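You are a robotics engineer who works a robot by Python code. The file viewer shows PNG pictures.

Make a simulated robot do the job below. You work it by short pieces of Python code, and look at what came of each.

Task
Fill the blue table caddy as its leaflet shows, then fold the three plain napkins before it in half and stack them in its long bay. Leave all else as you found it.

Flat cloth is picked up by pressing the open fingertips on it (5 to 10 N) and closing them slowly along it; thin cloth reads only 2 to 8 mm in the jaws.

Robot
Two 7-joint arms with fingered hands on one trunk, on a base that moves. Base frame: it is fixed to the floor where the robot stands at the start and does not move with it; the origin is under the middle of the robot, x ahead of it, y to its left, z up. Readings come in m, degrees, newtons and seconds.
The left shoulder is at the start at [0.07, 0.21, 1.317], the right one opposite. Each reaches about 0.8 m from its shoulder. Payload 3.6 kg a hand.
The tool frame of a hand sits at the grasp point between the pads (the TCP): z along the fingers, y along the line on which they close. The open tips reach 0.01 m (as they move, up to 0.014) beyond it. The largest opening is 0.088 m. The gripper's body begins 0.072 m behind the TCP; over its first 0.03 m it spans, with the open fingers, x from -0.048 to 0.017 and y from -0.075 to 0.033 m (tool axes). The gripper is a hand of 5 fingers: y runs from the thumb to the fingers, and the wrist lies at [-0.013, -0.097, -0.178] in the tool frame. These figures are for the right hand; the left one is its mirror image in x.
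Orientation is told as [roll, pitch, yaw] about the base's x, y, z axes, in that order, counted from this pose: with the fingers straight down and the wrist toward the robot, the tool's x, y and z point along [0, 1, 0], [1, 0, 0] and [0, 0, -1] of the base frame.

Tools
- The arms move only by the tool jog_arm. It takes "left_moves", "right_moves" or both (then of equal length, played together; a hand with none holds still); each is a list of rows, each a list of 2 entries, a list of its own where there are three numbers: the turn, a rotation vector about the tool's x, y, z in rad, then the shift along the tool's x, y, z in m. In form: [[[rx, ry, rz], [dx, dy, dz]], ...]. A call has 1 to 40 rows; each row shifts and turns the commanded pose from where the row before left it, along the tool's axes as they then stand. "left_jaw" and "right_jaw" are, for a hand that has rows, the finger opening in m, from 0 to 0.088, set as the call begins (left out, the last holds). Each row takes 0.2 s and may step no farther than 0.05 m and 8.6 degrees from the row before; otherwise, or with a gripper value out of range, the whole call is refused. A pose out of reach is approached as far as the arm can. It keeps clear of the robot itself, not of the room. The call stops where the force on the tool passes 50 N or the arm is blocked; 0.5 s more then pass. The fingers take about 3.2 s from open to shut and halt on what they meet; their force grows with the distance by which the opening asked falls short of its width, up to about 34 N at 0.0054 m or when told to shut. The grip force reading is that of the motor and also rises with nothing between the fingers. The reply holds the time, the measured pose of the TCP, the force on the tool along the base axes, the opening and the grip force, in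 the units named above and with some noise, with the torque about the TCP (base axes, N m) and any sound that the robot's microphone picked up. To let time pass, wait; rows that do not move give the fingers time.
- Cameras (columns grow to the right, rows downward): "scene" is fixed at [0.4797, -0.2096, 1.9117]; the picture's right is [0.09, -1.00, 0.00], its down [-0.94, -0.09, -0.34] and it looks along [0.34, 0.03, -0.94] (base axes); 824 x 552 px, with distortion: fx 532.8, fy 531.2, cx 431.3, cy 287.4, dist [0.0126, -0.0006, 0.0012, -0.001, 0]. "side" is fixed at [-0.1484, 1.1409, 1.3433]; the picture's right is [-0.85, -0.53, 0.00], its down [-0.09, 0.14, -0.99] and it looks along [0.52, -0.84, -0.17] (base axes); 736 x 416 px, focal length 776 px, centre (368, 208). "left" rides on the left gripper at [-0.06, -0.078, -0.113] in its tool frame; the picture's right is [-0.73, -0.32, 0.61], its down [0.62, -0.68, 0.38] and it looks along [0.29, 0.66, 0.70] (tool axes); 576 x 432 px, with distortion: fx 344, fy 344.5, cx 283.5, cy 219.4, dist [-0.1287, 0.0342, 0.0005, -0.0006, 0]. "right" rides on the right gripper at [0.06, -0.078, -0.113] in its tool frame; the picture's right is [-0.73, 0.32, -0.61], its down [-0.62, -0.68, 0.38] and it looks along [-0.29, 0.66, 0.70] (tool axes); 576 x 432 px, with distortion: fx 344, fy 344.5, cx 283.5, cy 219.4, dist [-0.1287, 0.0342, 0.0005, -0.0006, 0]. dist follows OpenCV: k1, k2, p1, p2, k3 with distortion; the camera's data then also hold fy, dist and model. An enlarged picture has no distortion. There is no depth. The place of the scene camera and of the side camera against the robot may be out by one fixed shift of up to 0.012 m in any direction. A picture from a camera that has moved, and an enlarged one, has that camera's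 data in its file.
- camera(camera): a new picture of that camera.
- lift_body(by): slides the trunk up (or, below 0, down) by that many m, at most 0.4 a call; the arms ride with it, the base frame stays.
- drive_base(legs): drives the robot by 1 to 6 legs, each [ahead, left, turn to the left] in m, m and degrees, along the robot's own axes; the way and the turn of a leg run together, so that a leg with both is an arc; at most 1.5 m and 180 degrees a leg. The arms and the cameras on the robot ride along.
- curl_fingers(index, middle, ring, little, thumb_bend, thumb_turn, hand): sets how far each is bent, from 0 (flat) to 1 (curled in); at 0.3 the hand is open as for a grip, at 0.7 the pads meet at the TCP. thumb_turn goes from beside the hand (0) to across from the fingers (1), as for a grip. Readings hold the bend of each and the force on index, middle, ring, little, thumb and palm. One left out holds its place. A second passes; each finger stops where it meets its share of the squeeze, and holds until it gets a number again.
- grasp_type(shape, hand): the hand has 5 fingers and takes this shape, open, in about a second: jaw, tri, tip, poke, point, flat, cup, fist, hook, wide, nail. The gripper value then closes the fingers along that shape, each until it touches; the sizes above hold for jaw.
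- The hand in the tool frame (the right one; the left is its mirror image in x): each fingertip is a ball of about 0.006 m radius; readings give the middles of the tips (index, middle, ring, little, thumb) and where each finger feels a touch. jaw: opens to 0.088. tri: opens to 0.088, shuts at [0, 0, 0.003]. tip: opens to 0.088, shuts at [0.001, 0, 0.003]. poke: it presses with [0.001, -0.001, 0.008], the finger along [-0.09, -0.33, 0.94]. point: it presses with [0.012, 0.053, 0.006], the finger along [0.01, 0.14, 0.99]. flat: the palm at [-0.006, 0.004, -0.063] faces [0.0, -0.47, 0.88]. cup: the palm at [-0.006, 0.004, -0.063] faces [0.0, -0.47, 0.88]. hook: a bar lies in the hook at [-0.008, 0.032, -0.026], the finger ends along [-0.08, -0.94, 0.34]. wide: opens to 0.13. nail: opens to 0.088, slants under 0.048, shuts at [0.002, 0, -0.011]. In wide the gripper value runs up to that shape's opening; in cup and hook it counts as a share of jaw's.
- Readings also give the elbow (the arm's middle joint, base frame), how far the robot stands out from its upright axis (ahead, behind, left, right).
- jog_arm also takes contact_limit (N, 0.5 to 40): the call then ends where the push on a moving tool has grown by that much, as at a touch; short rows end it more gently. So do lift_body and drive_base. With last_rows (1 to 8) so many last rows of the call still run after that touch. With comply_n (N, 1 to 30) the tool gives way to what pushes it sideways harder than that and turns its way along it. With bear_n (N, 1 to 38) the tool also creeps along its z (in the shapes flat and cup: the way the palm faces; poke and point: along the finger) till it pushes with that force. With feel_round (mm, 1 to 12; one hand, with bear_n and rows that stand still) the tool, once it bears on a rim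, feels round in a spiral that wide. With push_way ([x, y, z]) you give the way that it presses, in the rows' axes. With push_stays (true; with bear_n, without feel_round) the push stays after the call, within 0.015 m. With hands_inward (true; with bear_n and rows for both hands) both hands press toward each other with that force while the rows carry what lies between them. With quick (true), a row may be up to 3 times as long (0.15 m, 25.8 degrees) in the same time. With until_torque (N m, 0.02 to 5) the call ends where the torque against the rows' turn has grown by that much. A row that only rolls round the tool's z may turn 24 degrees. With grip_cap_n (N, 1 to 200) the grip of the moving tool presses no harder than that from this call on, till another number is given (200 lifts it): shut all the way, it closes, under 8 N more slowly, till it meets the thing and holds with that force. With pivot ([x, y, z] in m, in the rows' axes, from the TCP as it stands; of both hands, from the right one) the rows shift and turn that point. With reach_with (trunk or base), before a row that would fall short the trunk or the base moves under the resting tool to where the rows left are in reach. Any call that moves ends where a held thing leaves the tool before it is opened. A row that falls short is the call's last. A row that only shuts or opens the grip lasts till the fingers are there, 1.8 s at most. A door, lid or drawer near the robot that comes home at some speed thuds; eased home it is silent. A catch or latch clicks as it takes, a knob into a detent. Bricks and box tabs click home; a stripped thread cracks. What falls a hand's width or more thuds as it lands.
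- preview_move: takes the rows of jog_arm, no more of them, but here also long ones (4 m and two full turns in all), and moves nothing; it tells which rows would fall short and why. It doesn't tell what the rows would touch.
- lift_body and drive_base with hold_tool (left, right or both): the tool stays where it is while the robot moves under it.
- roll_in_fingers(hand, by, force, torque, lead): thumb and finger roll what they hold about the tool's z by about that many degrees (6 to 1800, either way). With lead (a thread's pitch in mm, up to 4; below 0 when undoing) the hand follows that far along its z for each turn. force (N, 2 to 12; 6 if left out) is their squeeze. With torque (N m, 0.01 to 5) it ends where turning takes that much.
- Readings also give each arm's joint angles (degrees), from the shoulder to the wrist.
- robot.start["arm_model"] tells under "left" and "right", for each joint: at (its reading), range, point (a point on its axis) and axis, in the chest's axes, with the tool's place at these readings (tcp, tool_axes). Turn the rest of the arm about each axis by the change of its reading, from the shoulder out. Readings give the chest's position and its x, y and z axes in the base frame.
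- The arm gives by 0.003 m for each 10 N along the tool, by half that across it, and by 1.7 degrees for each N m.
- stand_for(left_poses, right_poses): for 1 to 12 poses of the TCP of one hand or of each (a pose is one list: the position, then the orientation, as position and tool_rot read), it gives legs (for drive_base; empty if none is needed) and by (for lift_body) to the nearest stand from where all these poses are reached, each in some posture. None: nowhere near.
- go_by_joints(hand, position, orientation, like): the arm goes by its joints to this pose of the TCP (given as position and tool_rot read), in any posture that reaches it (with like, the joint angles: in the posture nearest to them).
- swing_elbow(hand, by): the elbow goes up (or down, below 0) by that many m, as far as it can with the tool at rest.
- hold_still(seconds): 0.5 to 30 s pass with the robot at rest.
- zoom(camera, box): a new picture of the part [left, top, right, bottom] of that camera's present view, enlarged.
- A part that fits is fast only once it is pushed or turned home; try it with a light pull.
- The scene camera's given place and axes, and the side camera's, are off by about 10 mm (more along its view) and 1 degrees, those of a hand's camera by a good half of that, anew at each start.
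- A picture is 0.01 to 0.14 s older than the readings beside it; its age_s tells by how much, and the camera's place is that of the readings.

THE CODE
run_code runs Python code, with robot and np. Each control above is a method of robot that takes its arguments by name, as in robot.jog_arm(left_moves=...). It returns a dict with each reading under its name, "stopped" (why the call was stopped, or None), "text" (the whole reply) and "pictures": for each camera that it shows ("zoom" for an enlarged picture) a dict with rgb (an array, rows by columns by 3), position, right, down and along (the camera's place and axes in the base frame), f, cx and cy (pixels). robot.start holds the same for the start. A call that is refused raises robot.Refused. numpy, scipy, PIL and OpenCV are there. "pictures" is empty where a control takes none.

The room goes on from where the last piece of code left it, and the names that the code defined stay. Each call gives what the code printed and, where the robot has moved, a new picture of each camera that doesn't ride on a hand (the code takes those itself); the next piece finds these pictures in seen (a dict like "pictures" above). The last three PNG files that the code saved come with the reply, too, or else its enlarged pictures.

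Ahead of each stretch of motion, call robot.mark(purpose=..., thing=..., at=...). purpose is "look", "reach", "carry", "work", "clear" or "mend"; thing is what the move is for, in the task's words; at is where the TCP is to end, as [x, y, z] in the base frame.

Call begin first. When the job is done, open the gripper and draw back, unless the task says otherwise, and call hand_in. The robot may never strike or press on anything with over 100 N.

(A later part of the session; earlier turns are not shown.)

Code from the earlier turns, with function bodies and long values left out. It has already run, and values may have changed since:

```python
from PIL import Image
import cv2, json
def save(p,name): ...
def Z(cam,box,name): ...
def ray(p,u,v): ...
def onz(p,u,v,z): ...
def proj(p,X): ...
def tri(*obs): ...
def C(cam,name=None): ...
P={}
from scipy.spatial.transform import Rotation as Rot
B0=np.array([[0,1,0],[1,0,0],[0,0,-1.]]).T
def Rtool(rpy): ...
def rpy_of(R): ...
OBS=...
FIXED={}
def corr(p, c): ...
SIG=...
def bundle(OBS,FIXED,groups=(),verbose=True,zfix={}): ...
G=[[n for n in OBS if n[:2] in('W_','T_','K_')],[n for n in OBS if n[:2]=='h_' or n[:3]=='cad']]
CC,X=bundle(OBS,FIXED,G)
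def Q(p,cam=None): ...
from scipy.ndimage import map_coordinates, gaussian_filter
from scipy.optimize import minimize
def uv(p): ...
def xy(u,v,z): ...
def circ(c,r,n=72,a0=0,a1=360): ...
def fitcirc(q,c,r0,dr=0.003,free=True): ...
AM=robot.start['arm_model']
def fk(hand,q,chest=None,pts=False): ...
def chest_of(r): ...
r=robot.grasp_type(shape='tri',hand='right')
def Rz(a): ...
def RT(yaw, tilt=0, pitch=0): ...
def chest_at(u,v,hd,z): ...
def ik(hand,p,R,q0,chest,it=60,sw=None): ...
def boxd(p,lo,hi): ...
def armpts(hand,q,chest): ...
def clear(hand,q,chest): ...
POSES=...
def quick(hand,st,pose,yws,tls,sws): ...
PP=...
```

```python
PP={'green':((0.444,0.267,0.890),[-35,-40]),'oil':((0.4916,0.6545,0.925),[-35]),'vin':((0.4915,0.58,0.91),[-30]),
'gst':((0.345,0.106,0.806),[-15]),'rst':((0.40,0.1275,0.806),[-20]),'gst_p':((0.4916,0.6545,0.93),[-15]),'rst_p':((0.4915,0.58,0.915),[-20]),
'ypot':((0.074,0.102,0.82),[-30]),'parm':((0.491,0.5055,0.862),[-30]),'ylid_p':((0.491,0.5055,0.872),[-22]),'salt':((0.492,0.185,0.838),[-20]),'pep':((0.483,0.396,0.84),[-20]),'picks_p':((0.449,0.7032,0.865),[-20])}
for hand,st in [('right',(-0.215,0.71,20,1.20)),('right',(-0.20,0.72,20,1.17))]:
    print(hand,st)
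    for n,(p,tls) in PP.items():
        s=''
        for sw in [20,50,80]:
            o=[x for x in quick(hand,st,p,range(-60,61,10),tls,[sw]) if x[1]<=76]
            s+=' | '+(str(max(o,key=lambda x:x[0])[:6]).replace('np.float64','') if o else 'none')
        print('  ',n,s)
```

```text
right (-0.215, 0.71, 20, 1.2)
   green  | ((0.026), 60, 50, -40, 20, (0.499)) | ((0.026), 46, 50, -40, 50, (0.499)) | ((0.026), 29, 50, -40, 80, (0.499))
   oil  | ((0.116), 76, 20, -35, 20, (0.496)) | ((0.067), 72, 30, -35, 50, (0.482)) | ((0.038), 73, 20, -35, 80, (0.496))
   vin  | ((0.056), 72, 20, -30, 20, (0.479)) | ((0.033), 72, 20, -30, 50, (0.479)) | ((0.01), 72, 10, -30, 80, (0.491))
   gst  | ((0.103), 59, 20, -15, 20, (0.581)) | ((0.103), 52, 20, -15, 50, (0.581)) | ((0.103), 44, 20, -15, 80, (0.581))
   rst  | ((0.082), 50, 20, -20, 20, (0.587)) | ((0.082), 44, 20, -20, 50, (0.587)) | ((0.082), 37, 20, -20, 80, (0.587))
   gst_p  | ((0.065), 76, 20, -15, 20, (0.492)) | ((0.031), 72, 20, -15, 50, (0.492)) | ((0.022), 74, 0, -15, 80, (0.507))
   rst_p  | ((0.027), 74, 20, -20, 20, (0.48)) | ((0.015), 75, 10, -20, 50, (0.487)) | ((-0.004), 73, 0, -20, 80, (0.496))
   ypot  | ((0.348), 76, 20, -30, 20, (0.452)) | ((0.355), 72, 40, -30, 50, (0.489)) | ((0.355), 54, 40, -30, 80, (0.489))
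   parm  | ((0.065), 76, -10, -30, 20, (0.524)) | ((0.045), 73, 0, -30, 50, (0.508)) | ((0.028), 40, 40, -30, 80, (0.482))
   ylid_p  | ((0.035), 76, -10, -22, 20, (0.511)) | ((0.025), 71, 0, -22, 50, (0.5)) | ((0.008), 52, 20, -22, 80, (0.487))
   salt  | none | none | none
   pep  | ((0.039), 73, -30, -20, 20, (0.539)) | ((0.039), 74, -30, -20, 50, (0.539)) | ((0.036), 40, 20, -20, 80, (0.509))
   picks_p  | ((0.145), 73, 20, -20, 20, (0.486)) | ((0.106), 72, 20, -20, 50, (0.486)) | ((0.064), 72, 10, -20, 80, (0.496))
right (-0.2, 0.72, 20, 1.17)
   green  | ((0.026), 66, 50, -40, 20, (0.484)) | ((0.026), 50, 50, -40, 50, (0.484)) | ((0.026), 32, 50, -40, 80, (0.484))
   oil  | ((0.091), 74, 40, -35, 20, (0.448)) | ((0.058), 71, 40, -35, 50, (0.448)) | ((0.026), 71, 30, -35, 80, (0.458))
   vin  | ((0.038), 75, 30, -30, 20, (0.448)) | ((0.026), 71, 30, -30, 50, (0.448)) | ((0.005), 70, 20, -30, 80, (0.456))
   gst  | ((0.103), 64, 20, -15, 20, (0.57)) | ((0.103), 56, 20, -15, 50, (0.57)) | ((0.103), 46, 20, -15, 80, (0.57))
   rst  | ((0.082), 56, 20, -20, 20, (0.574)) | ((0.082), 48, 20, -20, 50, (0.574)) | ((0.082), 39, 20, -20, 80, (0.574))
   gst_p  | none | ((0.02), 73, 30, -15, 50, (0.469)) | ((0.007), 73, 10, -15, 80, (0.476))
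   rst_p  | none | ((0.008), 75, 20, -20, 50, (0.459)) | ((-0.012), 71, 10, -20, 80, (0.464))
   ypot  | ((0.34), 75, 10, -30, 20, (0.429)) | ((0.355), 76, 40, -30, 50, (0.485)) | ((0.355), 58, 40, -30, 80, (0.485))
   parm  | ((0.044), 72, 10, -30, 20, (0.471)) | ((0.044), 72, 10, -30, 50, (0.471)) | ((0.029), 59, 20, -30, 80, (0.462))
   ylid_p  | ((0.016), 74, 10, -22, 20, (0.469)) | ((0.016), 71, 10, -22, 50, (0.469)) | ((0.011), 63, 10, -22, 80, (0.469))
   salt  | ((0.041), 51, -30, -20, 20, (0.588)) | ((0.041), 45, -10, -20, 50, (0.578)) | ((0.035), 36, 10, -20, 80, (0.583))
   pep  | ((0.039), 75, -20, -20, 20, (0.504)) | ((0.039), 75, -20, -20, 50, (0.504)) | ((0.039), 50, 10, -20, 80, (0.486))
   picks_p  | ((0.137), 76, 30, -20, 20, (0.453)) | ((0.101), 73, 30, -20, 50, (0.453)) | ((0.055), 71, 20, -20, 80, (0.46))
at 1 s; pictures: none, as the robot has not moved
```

```python
from scipy.spatial.transform import Slerp
ST={'r':r}
def upd(r,show=('right',)):
    ST['r']=r
    if r.get('stopped'): print('STOPPED:',r['stopped'])
    for h in show:
        print(h,'uvz',uv(r[h+'_position']),'rot',r[h+'_tool_rot'],'F',r[h+'_contact_force'],'w',r[h+'_gripper_width'],'g',r[h+'_gripper_force'],'q',r[h+'_joint angles'],'elbow',uv(r[h+'_elbow']).round(3))
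    extra=[l for l in r['text'].split('\n') if not any(l.startswith(k) for k in ['left_','right_','clock','trunk travel','robot x','stands out','chest '])]
    if extra: print(extra)
    return r
def pose(h): return np.array(ST['r'][h+'_position'],float),Rtool(ST['r'][h+'_tool_rot'])
def dense(p0,R0,wps,blend=0.03):
    ps=[p0]+[np.array(w[0],float) for w in wps]; Rs=[R0]+[w[1] for w in wps]
    L=[max(np.linalg.norm(ps[i+1]-ps[i]),0.25*Rot.from_matrix(Rs[i].T@Rs[i+1]).magnitude(),1e-6) for i in range(len(wps))]
    s=np.r_[0,np.cumsum(L)]; n=max(int(s[-1]/0.0005),20); t=np.linspace(0,s[-1],n)
    Pp=np.stack([np.interp(t,s,np.array(ps)[:,k]) for k in range(3)],1)
    Qq=Slerp(s,Rot.from_matrix(Rs))(np.clip(t,0,s[-1])).as_quat()
    for i in range(1,n):
        if Qq[i]@Qq[i-1]<0: Qq[i]*=-1
    k=min(int(blend/(t[1]-t[0])/2),n//2-1)
    if k>0 and len(wps)>1:
        def sm(A):
            Ap=np.vstack([2*A[0]-A[k:0:-1],A,2*A[-1]-A[-2:-k-2:-1]])
            return np.stack([np.convolve(Ap[:,j],np.ones(2*k+1)/(2*k+1),'valid') for j in range(A.shape[1])],1)
        Pp=sm(Pp);Qq=sm(Qq)
    return t,Pp,Qq
def sample(p0,R0,wps,step=0.03,blend=0.03,n=None,ease=True):
    t,Pp,Qq=dense(p0,R0,wps,blend)
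    if n is None: n=max(1,int(np.ceil(t[-1]/step+(2 if ease and t[-1]>step else 0))))
    w=np.ones(n)
    if ease and n>=4: w[0]=w[-1]=0.3; w[1]=w[-2]=0.7
    ss=np.cumsum(w)/w.sum()*t[-1]
    return [(np.array([np.interp(a,t,Pp[:,k]) for k in range(3)]),Rot.from_quat([np.interp(a,t,Qq[:,k]) for k in range(4)]).as_matrix()) for a in ss]
def torows(p0,R0,pts):
    rows=[]
    for p,R in pts:
        rows.append([Rot.from_matrix(R0.T@R).as_rotvec().tolist(),(R0.T@(p-p0)).tolist()]); p0,R0=p,R
    return rows
def swivel(h,q,ch):
    pt=fk(h,q,ch,True)[2]
    n=pt[5]-pt[1];n/=np.linalg.norm(n);el=pt[3]-pt[1];el-=n*(el@n)
    dn=np.array([0,0,-1.]);dn-=n*(dn@n);dn/=np.linalg.norm(dn);side=np.cross(n,dn)*(-1 if h=='right' else 1)
    return np.degrees(np.arctan2(el@side,el@dn))
def check(h,wps,sw=None,dz=0,every=2,start=None):
    p0,R0=pose(h) if start is None else start; q=ST['r'][h+'_joint angles']; cp,cR=chest_of(ST['r']); ch=(cp+[0,0,dz],cR)
    pts=sample(p0,R0,wps)
    for i,(p,R) in enumerate(pts):
        q,e=ik(h,p,R,q,ch,sw=sw)
        if i%every==0 or i==len(pts)-1:
            c=clear(h,q,ch); print(i,uv(p).round(3),'e%.3f'%e,q.round(),'sw%.0f'%swivel(h,q,ch),{k:(float(a),b) for k,(a,b) in c.items() if k!='table' or a<0.04})
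    rows=torows(p0,R0,pts)
    if start is None and dz==0: print(robot.preview_move(**{h+'_moves':rows})['text'])
def go(h,wps,jaw=None,step=0.03,blend=0.03,tail=0,n=None,ease=True,**kw):
    p0,R0=pose(h); rows=torows(p0,R0,sample(p0,R0,wps,step,blend,n,ease))+[[[0,0,0],[0,0,0]]]*tail
    a={h+'_moves':rows}
    if jaw is not None: a[h+'_jaw']=jaw
    r=upd(robot.jog_arm(**a,**kw),(h,))
    p,R=pose(h); ch=chest_of(r); q=r[h+'_joint angles']
    print('  err mm',((uv(p)-uv(wps[-1][0]))*1000).round(1),'deg %.1f'%np.degrees(Rot.from_matrix(R.T@wps[-1][1]).magnitude()),'sw %.0f'%swivel(h,q,ch),'shelf',clear(h,q,ch)['shelf'],'chest z',ch[0][2])
    return r
robot.mark(purpose='reach',thing='green oil bottle',at=xy(0.444,0.267,0.885).tolist())
r=upd(robot.drive_base(legs=[[0.16,0.16,0],[0.3275,0.080,12.3]]),('left','right'))
print(r['robot x, y, heading'],uv(r['chest position']),r['stands out'])
```

```text
left uvz [0.3019 0.9373 1.1208] rot [0.1, 0.2, 12.5] F [-0.1, -0.1, -0.4] w 0.0877 g 0.0 q [101.7, 24.1, -107.4, 99.5, 60.6, -68.6, 84.8] elbow [0.009 1.124 1.367]
right uvz [0.2029 0.5165 0.9951] rot [0.0, 0.2, 12.5] F [-0.6, 0.1, -0.2] w 0.0865 g 0.0 q [-36.1, 38.5, 22.2, 142.0, 34.1, -71.1, 19.0] elbow [-0.122  0.309  1.112]
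[0.4729, 0.2736, 12.4] [-0.2161  0.7093  1.3165] [0.63, 0.27, 0.38, 0.48]
at 5 s; pictures: scene, side
```

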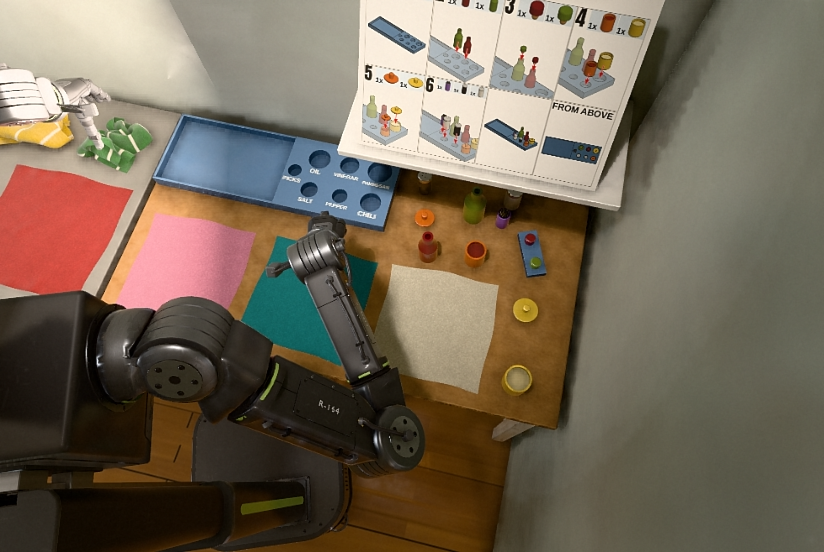

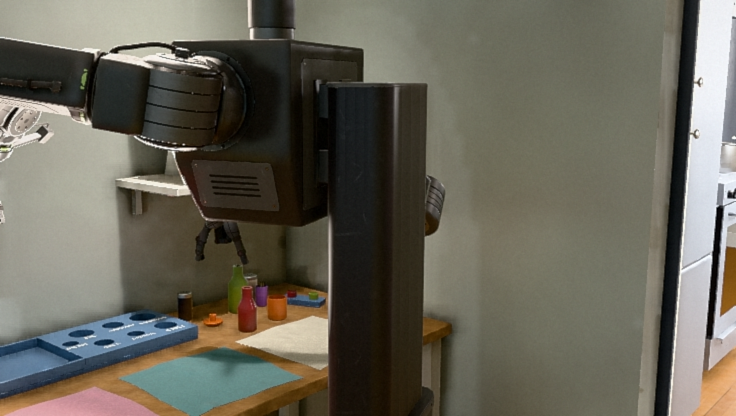

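```python
P['R3']=C('right','a.png'); P['L4']=C('left','b.png')
GR=(xy(0.444,0.267,0.886),RT(40,-40))
def xh(yaw): return np.array([-np.sin(np.radians(yaw-7.7)),np.cos(np.radians(yaw-7.7)),0])
pre=GR[0]+0.07*xh(40)+[0,0,0.012]
print(uv(pre))
for sw in [None,30,70]:
    print('sw',sw)
    check('right',[(xy(0.30,0.37,1.06),GR[1])],sw=sw,every=4)
    check('right',[(pre,GR[1]),GR],sw=sw,dz=-0.125,start=(xy(0.30,0.37,0.935),GR[1]))
```

```text
[0.399  0.3206 0.898 ]
sw None
0 [0.207 0.51  0.998] e0.000 [-36.  40.  23. 141.  34. -71.  18.] sw58 {'shelf': (0.138, 'flange'), 'wall': (0.25, 'elbow')}
4 [0.258 0.433 1.032] e0.000 [-42.  48.  34. 137.  34. -64.   1.] sw67 {'shelf': (0.109, 'flange'), 'wall': (0.219, 'elbow')}
8 [0.3  0.37 1.06] e0.000 [-48.  51.  42. 131.  32. -54. -14.] sw72 {'shelf': (0.09, 'flange'), 'wall': (0.205, 'elbow')}
every row is in reach
right fingertips at the last pose, as now bent (base frame): [[0.978, -0.101, 1.055], [0.985, -0.11, 1.063], [0.927, -0.122, 1.11], [0.928, -0.126, 1.12], [0.897, -0.158, 1.06]]
0 [0.307 0.367 0.932] e0.000 [-46.  51.  41. 129.  33. -53. -15.] sw72 {'shelf': (0.096, 'flange'), 'wall': (0.206, 'elbow')}
2 [0.346 0.347 0.918] e0.000 [-42.  57.  36. 118.  35. -48. -16.] sw74 {'shelf': (0.075, 'flange'), 'wall': (0.202, 'elbow')}
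4 [0.391 0.324 0.901] e0.000 [-35.  64.  27. 105.  38. -40. -16.] sw80 {'shelf': (0.054, 'wrist'), 'wall': (0.2, 'elbow')}
6 [0.427 0.287 0.891] e0.000 [-28.  72.  17.  91.  47. -30. -20.] sw88 {'shelf': (0.034, 'wrist'), 'wall': (0.175, 'flange')}
8 [0.444 0.267 0.886] e0.000 [-21.  77.   6.  83.  54. -23. -23.] sw94 {'shelf': (0.029, 'wrist'), 'wall': (0.158, 'flange')}
sw 30
0 [0.207 0.51  0.998] e0.029 [-24.  16.  28. 141.  31. -81.  -5.] sw30 {'shelf': (0.134, 'flange'), 'wall': (0.353, 'flange')}
4 [0.258 0.433 1.032] e0.014 [-19.  20.  36. 137.  30. -81. -29.] sw30 {'shelf': (0.108, 'flange'), 'wall': (0.324, 'flange')}
8 [0.3  0.37 1.06] e0.000 [-16.  23.  43. 131.  32. -75. -51.] sw30 {'shelf': (0.09, 'flange'), 'wall': (0.302, 'flange')}
every row is in reach
right fingertips at the last pose, as now bent (base frame): [[0.978, -0.101, 1.055], [0.985, -0.11, 1.063], [0.927, -0.122, 1.11], [0.928, -0.126, 1.12], [0.897, -0.158, 1.06]]
0 [0.307 0.367 0.932] e0.000 [-16.  23.  42. 129.  32. -74. -51.] sw30 {'shelf': (0.096, 'flange'), 'wall': (0.295, 'flange')}
2 [0.346 0.347 0.918] e0.000 [-11.  27.  40. 118.  33. -70. -54.] sw30 {'shelf': (0.075, 'flange'), 'wall': (0.257, 'flange')}
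4 [0.391 0.324 0.901] e0.000 [ -5.  31.  37. 105.  34. -64. -57.] sw30 {'shelf': (0.054, 'wrist'), 'wall': (0.211, 'flange')}
6 [0.427 0.287 0.891] e0.000 [  1.  36.  35.  91.  38. -60. -64.] sw30 {'shelf': (0.034, 'wrist'), 'wall': (0.175, 'flange')}
8 [0.444 0.267 0.886] e0.000 [  4.  38.  34.  83.  41. -57. -68.] sw30 {'shelf': (0.029, 'wrist'), 'wall': (0.158, 'flange')}
sw 70
0 [0.207 0.51  0.998] e0.000 [-42.  50.  22. 141.  34. -64.  28.] sw70 {'shelf': (0.138, 'flange'), 'wall': (0.217, 'elbow')}
4 [0.258 0.433 1.032] e0.000 [-44.  50.  34. 137.  33. -63.   4.] sw70 {'shelf': (0.109, 'flange'), 'wall': (0.212, 'elbow')}
8 [0.3  0.37 1.06] e0.000 [-46.  50.  41. 131.  33. -55. -16.] sw70 {'shelf': (0.09, 'flange'), 'wall': (0.21, 'elbow')}
every row is in reach
right fingertips at the last pose, as now bent (base frame): [[0.978, -0.101, 1.055], [0.985, -0.11, 1.063], [0.927, -0.122, 1.11], [0.928, -0.126, 1.12], [0.897, -0.158, 1.06]]
0 [0.307 0.367 0.932] e0.000 [-45.  50.  41. 129.  33. -54. -17.] sw70 {'shelf': (0.096, 'flange'), 'wall': (0.21, 'elbow')}
2 [0.346 0.347 0.918] e0.000 [-38.  54.  35. 118.  35. -50. -20.] sw70 {'shelf': (0.075, 'flange'), 'wall': (0.21, 'elbow')}
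4 [0.391 0.324 0.901] e0.000 [-28.  58.  27. 105.  39. -45. -25.] sw70 {'shelf': (0.054, 'wrist'), 'wall': (0.211, 'flange')}
6 [0.427 0.287 0.891] e0.000 [-18.  60.  21.  91.  48. -39. -36.] sw70 {'shelf': (0.034, 'wrist'), 'wall': (0.175, 'flange')}
8 [0.444 0.267 0.886] e0.000 [-13.  62.  16.  83.  53. -37. -43.] sw70 {'shelf': (0.029, 'wrist'), 'wall': (0.158, 'flange')}
at 5 s; pictures: scene, side, a.png, b.png
```

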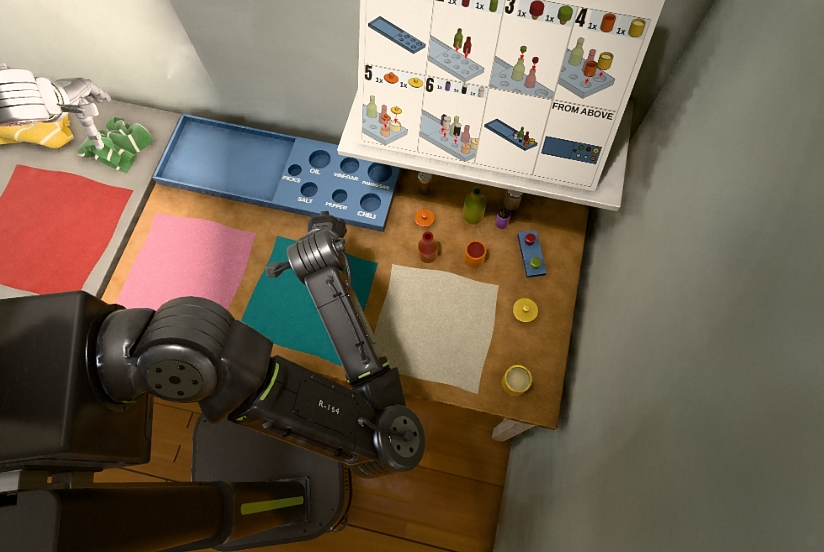

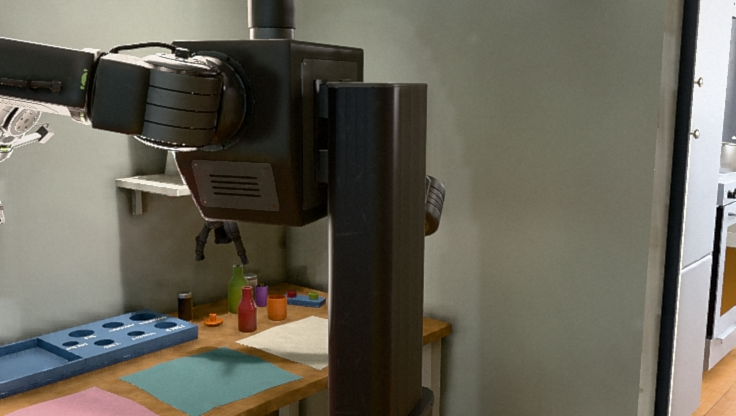

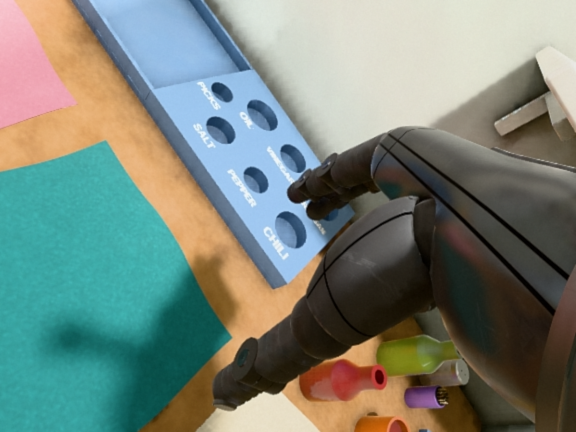

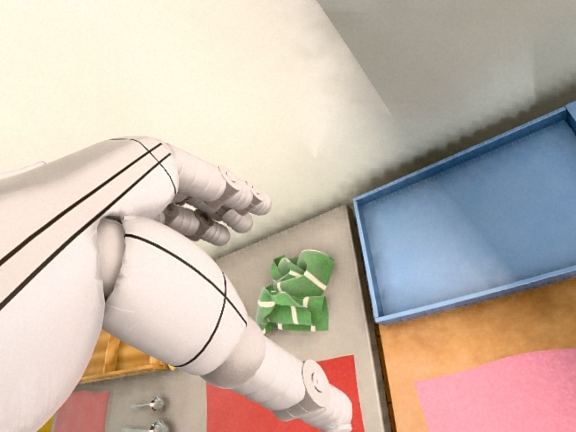

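```python
def mark(q,names,name,extra=()):
    im=q['rgb'].copy()
    for pt in [X[n] for n in names]+list(extra):
        u,v=proj(q,pt)[0]
        if 0<=u<im.shape[1] and 0<=v<im.shape[0]: cv2.circle(im,(int(round(u*16)),int(round(v*16))),24,(255,0,255),-1,cv2.LINE_AA,4)
    Image.fromarray(im).save(name)
P['R4']=Z('right',[140,70,380,300],'a.png')
P['R5']=Z('right',[290,320,480,432],'b.png')
P['R6']=Z('right',[40,80,280,360],'c.png')
for k,ns in [('R4',['h_oil','h_picks','h_salt','h_pep','h_chili','cad_NR']),('R5',['red_top','picks_top','salt_top','W_FL']),('R6',['K_FR','T_FL','T_FR'])]:
    print(k,{n:proj(Q(k),X[n])[0].round(1).tolist() for n in ns})
```

```text
R4 {'h_oil': [294.1, 97.4], 'h_picks': [218.2, 52.6], 'h_salt': [216.9, 125.3], 'h_pep': [281.9, 218.4], 'h_chili': [345.9, 310.0], 'cad_NR': [340.5, 410.6]}
R5 {'red_top': [255.4, 225.7], 'picks_top': [440.4, 290.2], 'salt_top': [508.9, 218.2], 'W_FL': [-108.0, 163.8]}
R6 {'K_FR': [161.1, 43.7], 'T_FL': [211.6, 101.9], 'T_FR': [403.0, 396.6]}
at 5 s; pictures: a.png, b.png, c.png
```

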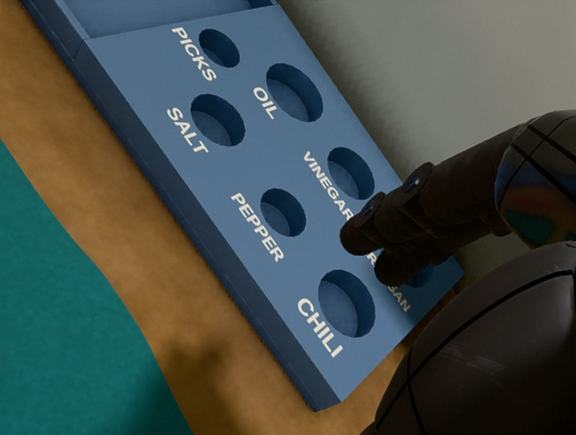

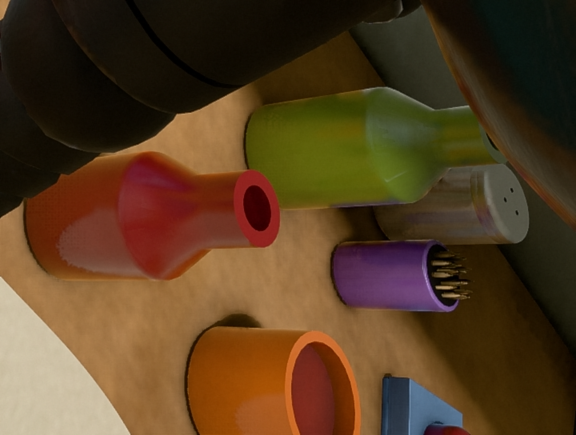

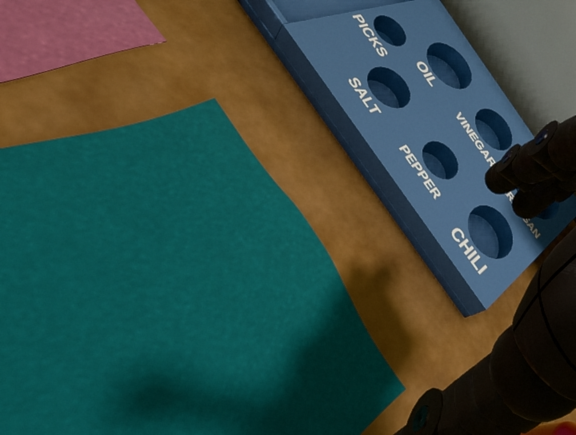

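```python
RAD={'h_oil':.0261,'h_vin':.0231,'h_parm':.029,'h_chili':.0246,'h_pep':.0182,'h_salt':.0202,'h_picks':.0162,'red_top':.0118,'green_top':.0118,'opot_top':.0233,'ypot_top':.0277}
def fit2(q,c,r,rng=0.004,w=None,a0=0,a1=360):
    im=gaussian_filter(np.sqrt(q['rgb'].astype(float)),(0.8,0.8,0))
    def score(x):
        cc=np.array([x[0],x[1],c[2]]); m=proj(q,circ(cc,x[2],72,a0,a1)); b=proj(q,circ(cc,x[2]+0.0004,72,a0,a1))
        t=np.gradient(m,axis=0); nn=np.stack([t[:,1],-t[:,0]],1); nn/=np.linalg.norm(nn,axis=1)[:,None]+1e-9
        a=m-nn;b=m+nn
        d=np.stack([map_coordinates(im[...,k],[a[:,1],a[:,0]],order=1,mode='nearest')-map_coordinates(im[...,k],[b[:,1],b[:,0]],order=1,mode='nearest') for k in range(3)],1)
        return -np.mean(np.sqrt(np.linalg.norm(d,axis=1)))
    g=np.arange(-rng,rng+1e-9,0.0005)
    best=min(([c[0]+a,c[1]+b,r] for a in g for b in g),key=score)
    s=minimize(score,best,method='Nelder-Mead',options=dict(initial_simplex=np.array(best)+np.vstack([np.zeros(3),np.eye(3)*0.0004]),xatol=1e-5,fatol=1e-4))
    return np.array([s.x[0],s.x[1],c[2]]),s.x[2],-s.fun
def cobs(k,n,guess=None,rng=0.003):
    q=Q(k); c0=X[n] if guess is None else onz(q,*guess,X[n][2])
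    c,rr,sc=fit2(q,c0,RAD[n],rng); px=proj(q,c)[0]
    OBS[n]=[o for o in OBS[n] if o[0]!=k]+[(k,px[0],px[1])]
    print(k,n,px.round(1),'d mm',((uv(c)-uv(X[n]))*1000).round(1),'r %.4f sc %.2f'%(rr,sc))
for n in ['h_oil','h_vin','h_parm','h_chili','h_pep','h_salt','h_picks']:
    for k in ['S1','L1','D3']: cobs(k,n,rng=0.0015)
for n,g in [('h_oil',(294,92)),('h_picks',(219,48)),('h_salt',(217,120)),('h_pep',(283,212)),('h_chili',(347,303)),('h_vin',(350,173))]: cobs('R4',n,g,0.002)
cobs('R5','red_top',(257,208),0.001)
cobs('R2','ypot_top',None,0.0015); cobs('S3','ypot_top',None,0.001); cobs('S2','opot_top',None,0.001); cobs('L2','opot_top',None,0.0015);cobs('R1','opot_top',None,0.0015)
cobs('S2','red_top',None,0.001);cobs('S2','green_top',None,0.001)
OBS['cad_NR'].append(('R4',341,403)); OBS['K_FR'].append(('R6',165,41)); OBS['T_FL'].append(('R6',215,98)); OBS['T_FR'].append(('R6',405,389))
OBS['salt_top'].append(('R5',508,202)); OBS['picks_top'].append(('R5',443,276))
CC,X=bundle(OBS,FIXED,G)
```

```text
S1 h_oil [285.7 170.2] d mm [0.3 0.3 0. ] r 0.0261 sc 2.19
L1 h_oil [119.4 323.9] d mm [0.5 0.3 0. ] r 0.0259 sc 2.24
D3 h_oil [178.8 168.4] d mm [ 0.6 -0.3  0. ] r 0.0258 sc 2.35
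S1 h_vin [434.3 200.7] d mm [0.3 0.2 0. ] r 0.0231 sc 2.32
L1 h_vin [203.3 250.3] d mm [0.9 0.3 0. ] r 0.0230 sc 2.38
D3 h_vin [315.8 132.1] d mm [ 0.8 -0.6  0. ] r 0.0227 sc 2.45
S1 h_parm [584.2 231.4] d mm [0.8 0.4 0. ] r 0.0290 sc 1.75
L1 h_parm [294.1 171. ] d mm [1.5 0.3 0. ] r 0.0290 sc 1.84
D3 h_parm [443.9  98.3] d mm [ 1.3 -0.4  0. ] r 0.0287 sc 2.01
S1 h_chili [537.4 385.4] d mm [-0.   0.3  0. ] r 0.0246 sc 2.34
L1 h_chili [332.5 247.5] d mm [0.7 0.5 0. ] r 0.0245 sc 2.30
D3 h_chili [544.1 132.5] d mm [ 0.6 -0.5  0. ] r 0.0243 sc 2.37
S1 h_pep [384.3 353.2] d mm [0.1 0.2 0. ] r 0.0182 sc 2.42
L1 h_pep [233.6 329.7] d mm [0.5 0.4 0. ] r 0.0181 sc 2.50
D3 h_pep [415.3 168.5] d mm [ 0.8 -0.6  0. ] r 0.0178 sc 2.49
S1 h_salt [232.3 321.4] d mm [0.1 0.4 0. ] r 0.0202 sc 2.37
L1 h_salt [142.3 405.2] d mm [0.5 0.3 0. ] r 0.0201 sc 2.42
D3 h_salt [277.1 207.1] d mm [ 0.9 -0.5  0. ] r 0.0199 sc 2.50
S1 h_picks [161.9 224.7] d mm [0.2 0.2 0. ] r 0.0162 sc 2.42
L1 h_picks [ 76.7 408.9] d mm [0.3 0.2 0. ] r 0.0160 sc 2.62
D3 h_picks [131.9 213.4] d mm [ 0.4 -0.2  0. ] r 0.0159 sc 2.54
R4 h_oil [294.9  92. ] d mm [4.7 3.7 0. ] r 0.0259 sc 2.16
R4 h_picks [219.3  47.7] d mm [4.  3.3 0. ] r 0.0160 sc 2.46
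R4 h_salt [218.1 119.6] d mm [4.  3.3 0. ] r 0.0199 sc 2.33
R4 h_pep [283.2 211.8] d mm [4.5 3.4 0. ] r 0.0180 sc 2.36
R4 h_chili [347.1 302.6] d mm [5.  3.3 0. ] r 0.0245 sc 2.18
R4 h_vin [351.1 172.8] d mm [5.4 3.6 0. ] r 0.0229 sc 2.25
R5 red_top [256.7 207.3] d mm [5.4 2.6 0. ] r 0.0120 sc 1.55
R2 ypot_top [340.5 219.3] d mm [0.  0.2 0. ] r 0.0277 sc 1.63
S3 ypot_top [439.6 338. ] d mm [0.3 0.2 0. ] r 0.0277 sc 2.14
S2 opot_top [381.1 387.7] d mm [-0.5  0.1  0. ] r 0.0232 sc 1.58
L2 opot_top [299.7  80.9] d mm [0.2 0.3 0. ] r 0.0233 sc 1.40
R1 opot_top [275.4  94.5] d mm [-0.8  0.6  0. ] r 0.0235 sc 2.13
S2 red_top [162.  326.9] d mm [0.1 0.1 0. ] r 0.0119 sc 2.11
S2 green_top [387.4 118.9] d mm [ 0.6 -0.1  0. ] r 0.0119 sc 1.10
scene [ -6.4983   1.3359 -10.4622] [-0.0451  0.2423 -0.2566]
side [12.4774 -2.3791 -8.7032] [ 0.065   0.1436 -0.5837]
left [ 0.0519 -0.1916  7.0205] [ 0.0433 -0.2461  0.1959]
right [-0.1618  3.4694 -1.4685] [-0.1435 -0.0224  0.2735]
W_FL [ 0.9318 -0.0759  0.7812] S4:0.4 L2:0.5 D1:1.0 D4:0.9
W_FR [ 0.9033 -0.3236  0.7809] S3:0.3 L2:0.9 R1:1.3 D1:1.4 D2:1.3
W_NR [ 0.6538 -0.2918  0.7812] S3:0.6 R1:0.8 R2:0.2 D2:0.2
W_NL [ 0.6821 -0.0444  0.7809] S4:0.5 L3:0.5
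T_FR [ 0.9316 -0.0431  0.7808] S4:0.3 L1:0.9 L3:0.7 D4:0.6 R6:0.2
T_FL [0.9779 0.2016 0.7809] S4:0.2 S5:0.2 D4:0.6 D3:0.5 R6:0.3
T_NR [0.6852 0.0053 0.7807] S4:0.9 L3:0.7 D4:0.6
T_NL [0.7305 0.2503 0.7809] S4:0.5 S5:0.6 L3:0.4
K_FR [0.9794 0.252  0.781 ] S5:0.3 S4:0.2 D3:0.3 R6:0.6
cad_NR [ 1.0109 -0.0481  0.8112] S1:0.9 L1:0.9 D3:0.4 D1:0.8 R4:1.0
cad_FR [ 1.1981 -0.0715  0.8116] L1:0.3 D3:0.2
h_oil [1.1761 0.1274 0.8117] S1:0.1 L1:0.1 D3:0.2 R4:0.3
h_vin [1.1661 0.053  0.8118] S1:0.1 L1:0.2 D3:0.3 R4:0.3
h_parm [ 1.1561 -0.0214  0.8118] S1:0.2 L1:0.2 D3:0.2
h_chili [ 1.0709 -0.01    0.8118] S1:0.1 L1:0.3 D3:0.3 R4:0.1
h_pep [1.0808 0.0644 0.8118] S1:0.1 L1:0.1 D3:0.3 R4:0.2
h_salt [1.0908 0.1388 0.8118] S1:0.1 L1:0.2 D3:0.2 R4:0.2
h_picks [1.14   0.1817 0.8118] S1:0.1 L1:0.1 D3:0.2 R4:0.2
red_top [ 0.9636 -0.1558  0.8801] D1:0.4 L2:0.4 R5:0.3 S2:0.5
green_top [ 1.0765 -0.2535  0.8947] D1:0.3 S2:0.2
opot_top [ 0.9634 -0.2629  0.8331] D1:0.2 S2:0.3 L2:0.2 R1:0.4
ypot_top [ 0.6841 -0.368   0.8333] D2:1.0 R2:0.8 S3:0.5
yknob [ 0.8469 -0.3845  0.8064] S3:0.6 R2:0.5 D2:0.4
oknob [ 1.0537 -0.1395  0.8061] S2:1.2 D1:1.3 L1:1.6
rstop [ 1.0143 -0.3872  0.811 ] S2:0.7 D1:0.7 R1:1.2
gstop [ 0.9564 -0.4014  0.8107] S2:0.6 D1:0.6 R1:1.2
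pep_top [ 1.1332 -0.1299  0.8475] S2:4.1 D1:1.8 L1:5.8
salt_top [ 1.1151 -0.3424  0.848 ] D1:1.3 R1:0.4 R5:0.8
picks_top [ 1.0603 -0.3225  0.8323] S2:0.5 D1:2.2 R1:0.8 R5:1.0
shelf_NL [1.0038 0.0072 1.1196] S7:0.6 D5:0.6
leaf_NL [ 1.0184 -0.025   1.1246] S7:0.5 D5:0.5
leaf_NR [ 0.9619 -0.4421  1.125 ] S7:0.0 D5:1.0 D6:0.8
lthumb [array([4.1021, 0.5232])]
lindex [array([0.5503, 1.8809])]
at 5 s; pictures: none, as the robot has not moved
```

```python
r=go('right',[(xy(0.31,0.37,1.06),GR[1])],jaw=0.06)
P['R7']=C('right','a.png')
r=upd(robot.lift_body(by=-0.125),('left','right')); print(r['chest position'],r['right_fingertips'])
P['R8']=C('right','b.png')
```

```text
right uvz [0.3078 0.3703 1.0614] rot [-40.0, -0.2, 32.2] F [-0.6, 3.5, -0.3] w 0.0602 g 0.1 q [-47.3, 52.8, 41.7, 129.9, 32.0, -53.5, -12.8] elbow [-0.097  0.258  1.185]
["right joints allow a turn about the tool's z of: [120.0, -90.0]"]
  err mm [-2.2  0.3  1.4] deg 0.2 sw 73 shelf (np.float64(0.086), 'flange') chest z 1.3162
left uvz [0.3004 0.9365 0.9969] rot [0.1, 0.2, 12.4] F [-0.1, 0.4, 0.3] w 0.0877 g 0.0 q [101.9, 24.2, -107.4, 99.8, 60.8, -68.6, 84.8] elbow [0.008 1.123 1.242]
right uvz [0.3075 0.3707 0.9373] rot [-40.0, -0.2, 32.2] F [-0.3, 3.1, -0.2] w 0.0602 g 0.0 q [-47.8, 53.1, 42.1, 130.2, 32.2, -53.6, -12.4] elbow [-0.097  0.257  1.061]
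[0.4745, 0.2737, 1.1904] [[0.0068, 0.036, 0.0033], [-0.0067, 0.0358, 0.0035], [-0.0207, -0.0062, -0.0471], [-0.0309, -0.0074, -0.0519], [-0.0008, -0.0368, 0.002]]
at 10 s; pictures: scene, side, a.png, b.png
```

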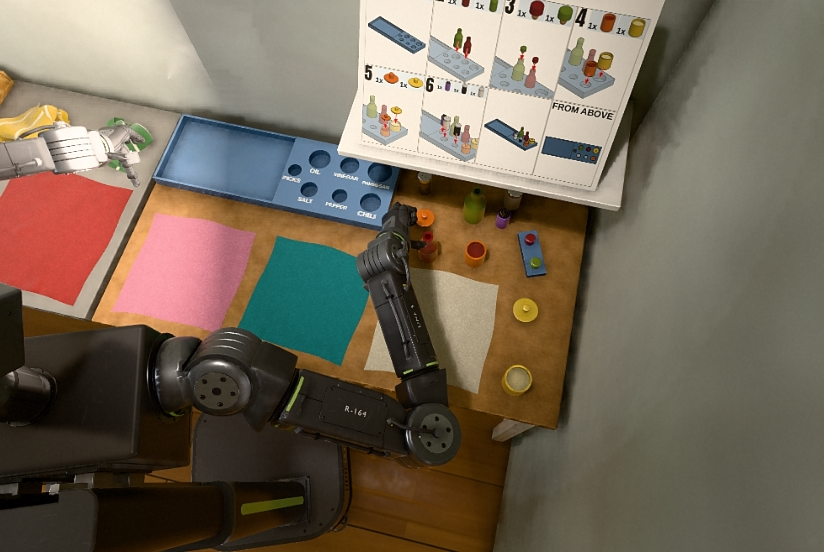

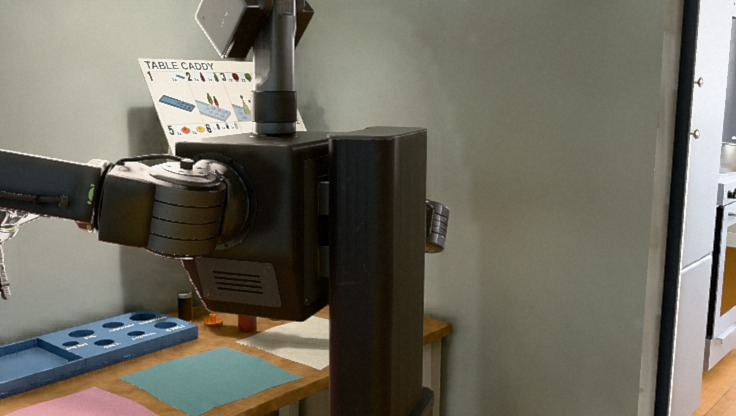

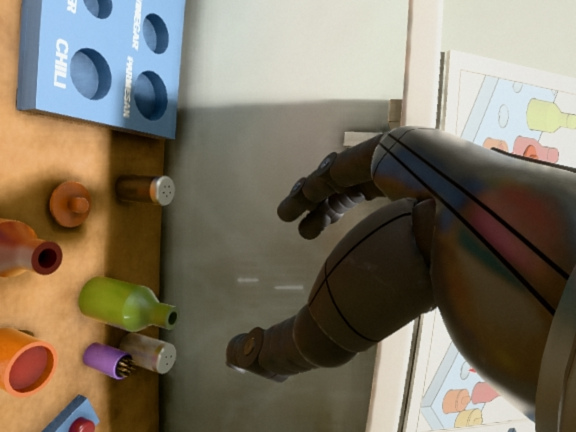

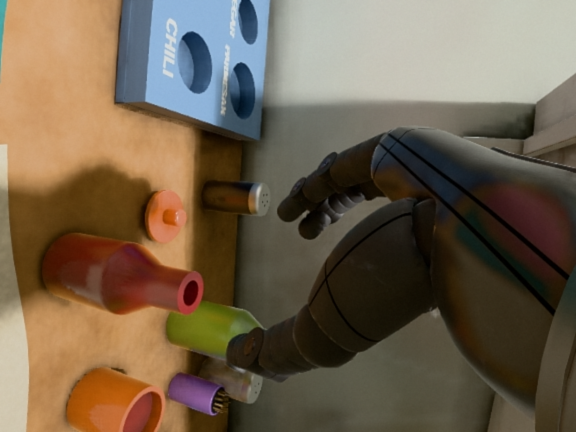

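```python
P['R9']=Z('right',[140,0,290,150],'a.png')
P['R10']=Z('right',[130,160,290,330],'b.png')
P['R11']=Z('right',[100,330,290,432],'c.png')
for n in ['h_chili','h_parm']: cobs('R7',n,None,0.004); cobs('R9',n,None,0.004)
cobs('R7','h_vin',None,0.004)
cobs('R7','red_top',None,0.003);cobs('R10','red_top',None,0.003);cobs('R7','green_top',(172,318),0.002);cobs('R7','opot_top',None,0.003)
for k,ns in [('R9',['cad_NR','cad_FR']),('R10',['oknob','pep_top']),('R11',['picks_top','salt_top'])]:
    print(k,{n:proj(Q(k),X[n])[0].round(1).tolist() for n in ns})
```

```text
R7 h_chili [91.4 74. ] d mm [-2.1 -1.2  0. ] r 0.0244 sc 2.15
R9 h_chili [243.2 194.2] d mm [-2.  -1.4  0. ] r 0.0246 sc 2.22
R7 h_parm [151.2  95.4] d mm [-2.5 -1.1  0. ] r 0.0287 sc 2.04
R9 h_parm [373.1 275.3] d mm [-2.4 -1.2  0. ] r 0.0289 sc 1.82
R7 h_vin [155.8  33.5] d mm [-2.8 -1.5  0. ] r 0.0227 sc 2.29
R7 red_top [ 47.  257.7] d mm [-1.4 -0.3  0. ] r 0.0118 sc 2.19
R10 red_top [244.6 335.5] d mm [-1.5 -0.4  0. ] r 0.0120 sc 1.69
R7 green_top [172.1 317.8] d mm [-2.  -0.1  0. ] r 0.0064 sc 2.53
R7 opot_top [ 32.1 368.4] d mm [-1.5  0.3  0. ] r 0.0194 sc 2.35
R9 {'cad_NR': [110.6, 297.7], 'cad_FR': [419.1, 405.7]}
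R10 {'oknob': [224.1, 147.1], 'pep_top': [430.5, 97.0]}
R11 {'picks_top': [368.0, 262.8], 'salt_top': [478.8, 221.1]}
at 10 s; pictures: a.png, b.png, c.png
```

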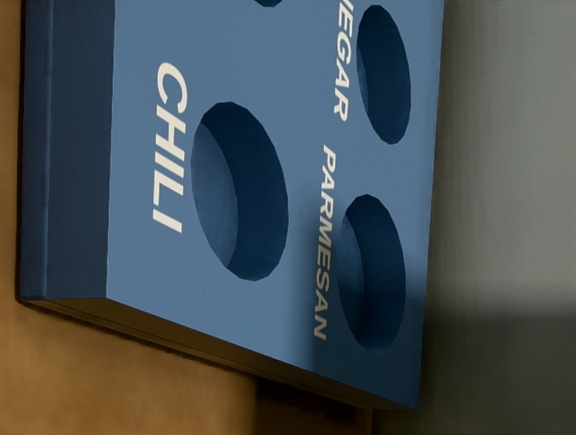

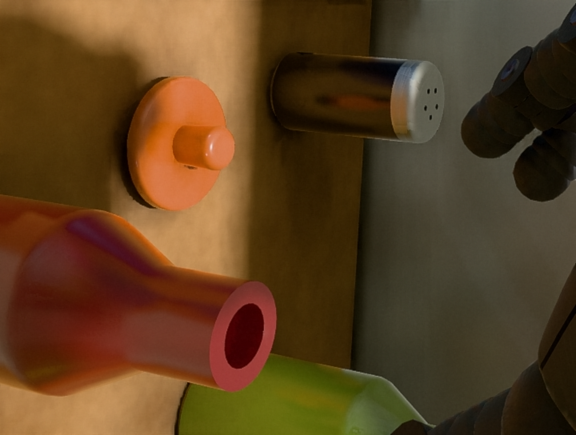

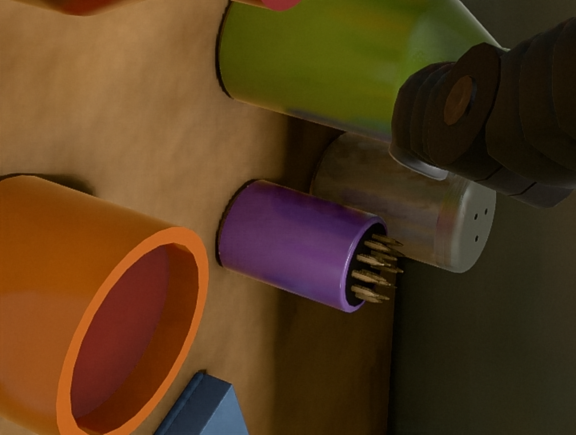

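```python
OBS['cad_NR'].append(('R9',106,297)); OBS['cad_FR'].append(('R9',416,407)); OBS['oknob'].append(('R10',221,148))
OBS['pep_top']=[('S2',147,43),('D9',176,93),('R10',430,104),('R7',168,190)]
OBS['salt_top']=[('D8',363,102),('R1',413,102),('R5',508,202),('R7',167,358)]
OBS['picks_top']=[('S2',512,222),('D8',428,160),('R1',366,119),('R5',443,276),('R11',366,266)]
SIG['right']=[.004,.004,.006,.007,.007,.007]
CC,X=bundle(OBS,FIXED,G)
for n in X: print(n,uv(X[n]))
```

```text
scene [ -3.0499  -0.3699 -11.2976] [-0.1713  0.1594 -0.1585]
side [ 9.2836 -0.9426 -8.8669] [ 0.128   0.3044 -0.5849]
left [ 0.5019 -1.1213  5.9686] [ 0.0267 -0.182   0.2603]
right [ 0.3898  4.8907 -1.6521] [-0.1611  0.0425  0.269 ]
W_FL [ 0.9311 -0.0776  0.7814] S4:0.4 L2:0.5 D1:1.0 D4:0.9
W_FR [ 0.9021 -0.3254  0.7813] S3:0.2 L2:0.5 R1:1.3 D1:1.5 D2:1.0
W_NR [ 0.6529 -0.2935  0.7814] S3:0.8 R1:0.8 R2:0.3 D2:0.2
W_NL [ 0.6814 -0.0458  0.7811] S4:0.4 L3:0.4
T_FR [ 0.9309 -0.0448  0.7809] S4:0.3 L1:0.9 L3:0.8 D4:0.6 R6:0.2
T_FL [0.9777 0.2    0.781 ] S4:0.2 S5:0.2 D4:0.6 D3:0.5 R6:0.5
T_NR [0.6847 0.004  0.7808] S4:1.1 L3:0.5 D4:0.8
T_NL [0.7302 0.2492 0.7811] S4:0.5 S5:0.6 L3:0.5
K_FR [0.9792 0.2504 0.781 ] S5:0.3 S4:0.3 D3:0.3 R6:1.0
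cad_NR [ 1.01   -0.0496  0.8116] S1:1.9 L1:0.8 D3:0.3 D1:0.6 R4:0.6 R9:0.7
cad_FR [ 1.1969 -0.0735  0.8119] L1:0.3 D3:0.5 R9:0.2
h_oil [1.1755 0.1254 0.8119] S1:0.3 L1:0.3 D3:0.2 R4:0.5
h_vin [1.1653 0.051  0.812 ] S1:0.2 L1:0.1 D3:0.2 R4:0.7 R7:0.6
h_parm [ 1.1552 -0.0235  0.812 ] S1:0.1 L1:0.2 D3:0.2 R7:0.4 R9:0.1
h_chili [ 1.0702 -0.012   0.8119] S1:0.1 L1:0.6 D3:0.3 R4:0.6 R7:0.6 R9:0.5
h_pep [1.0803 0.0625 0.812 ] S1:0.2 L1:0.2 D3:0.3 R4:0.3
h_salt [1.0904 0.1369 0.812 ] S1:0.2 L1:0.0 D3:0.2 R4:0.3
h_picks [1.1395 0.1798 0.8119] S1:0.2 L1:0.2 D3:0.1 R4:0.3
red_top [ 0.9629 -0.1578  0.8802] D1:0.3 L2:0.2 R5:0.9 S2:0.4 R7:0.5 R10:0.7
green_top [ 1.0754 -0.2556  0.8951] D1:0.2 S2:0.1 R7:0.2
opot_top [ 0.9623 -0.2647  0.8334] D1:0.5 S2:0.7 L2:0.5 R1:0.3 R7:0.4
ypot_top [ 0.683  -0.3697  0.8337] D2:0.9 R2:0.8 S3:0.6
yknob [ 0.8455 -0.3863  0.8069] S3:0.6 R2:0.5 D2:0.4
oknob [ 1.0527 -0.1413  0.8065] S2:1.1 D1:1.1 L1:1.5 R10:0.4
rstop [ 1.0126 -0.3891  0.8117] S2:0.6 D1:0.7 R1:1.2
gstop [ 0.9548 -0.4032  0.8113] S2:0.6 D1:0.6 R1:1.1
pep_top [ 1.1344 -0.1342  0.8478] S2:1.9 D9:1.3 R10:0.7 R7:1.7
salt_top [ 1.1155 -0.3444  0.8482] D8:1.6 R1:0.7 R5:1.2 R7:0.8
picks_top [ 1.0592 -0.3244  0.833 ] S2:0.4 D8:1.6 R1:0.7 R5:0.9 R11:0.7
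shelf_NL [1.0041 0.0049 1.1196] S7:0.6 D5:0.6
leaf_NL [ 1.0187 -0.0275  1.1246] S7:0.6 D5:0.6
leaf_NR [ 0.9608 -0.4444  1.1256] S7:0.1 D5:1.0 D6:0.8
lthumb [array([2.8709, 0.5928])]
lindex [array([-0.9943,  2.0865])]
W_FL [0.2824 0.4213 0.7814]
W_FR [0.2869 0.1718 0.7813]
W_NR [0.0356 0.17   0.7814]
W_NL [0.0307 0.4193 0.7811]
T_FR [0.2778 0.4537 0.7809]
T_FL [0.2914 0.7025 0.781 ]
T_NR [0.0273 0.4691 0.7808]
T_NL [0.0395 0.7182 0.7811]
K_FR [0.2861 0.7527 0.781 ]
cad_NR [0.3569 0.4595 0.8116]
cad_FR [0.5453 0.4609 0.8119]
h_oil [0.4974 0.6551 0.8119]
h_vin [0.4973 0.5801 0.812 ]
h_parm [0.4972 0.5049 0.812 ]
h_chili [0.4114 0.5049 0.8119]
h_pep [0.4115 0.5801 0.812 ]
h_salt [0.4115 0.6552 0.812 ]
h_picks [0.4545 0.7042 0.8119]
red_top [0.3247 0.346  0.8802]
green_top [0.4492 0.2641 0.8951]
opot_top [0.3384 0.24   0.8334]
ypot_top [0.0757 0.0985 0.8337]
yknob [0.239  0.1039 0.8069]
oknob [0.4114 0.3744 0.8065]
rstop [0.4049 0.1235 0.8117]
gstop [0.3495 0.1017 0.8113]
pep_top [0.4914 0.3924 0.8478]
salt_top [0.5009 0.1816 0.8482]
picks_top [0.4424 0.1938 0.833 ]
shelf_NL [0.3437 0.5127 1.1196]
leaf_NL [0.3625 0.4827 1.1246]
leaf_NR [0.361  0.0618 1.1256]
at 10 s; pictures: none, as the robot has not moved
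```

```python
def tcp_for(c,R,off=(0,0,0.003)): return np.array(c,float)-R@np.array(off)
def at(n,z): return np.array([X[n][0],X[n][1],z])
Rg=RT(40,-40); g=tcp_for(at('green_top',0.8845),Rg)
robot.mark(purpose='reach',thing='green oil bottle',at=g.tolist())
r=go('right',[(g+0.055*xh(40)+[0,0,0.012],Rg),(g,Rg)],jaw=0.046,step=0.025)
print(r['right_fingertips'])
P['R12']=C('right','a.png')
P['S11']=Z('scene',[425,165,525,235],'b.png')
```

```text
right uvz [0.4479 0.265  0.8854] rot [-39.8, 0.0, 32.2] F [-0.3, 3.4, -0.5] w 0.0452 g 0.0 q [-21.0, 80.5, 2.2, 82.7, 54.4, -21.0, -19.4] elbow [0.031 0.255 1.134]
["right joints allow a turn about the tool's z of: [240.0, 0.0]"]
  err mm [-0.  -0.6 -1.4] deg 0.2 sw 99 shelf (np.float64(0.027), 'wrist') chest z 1.1906
[[0.0072, 0.0287, 0.0031], [-0.0069, 0.0286, 0.0034], [-0.0208, -0.0058, -0.0464], [-0.0309, -0.0074, -0.0519], [-0.0003, -0.0306, 0.0021]]
at 14 s; pictures: scene, side, a.png, b.png
```

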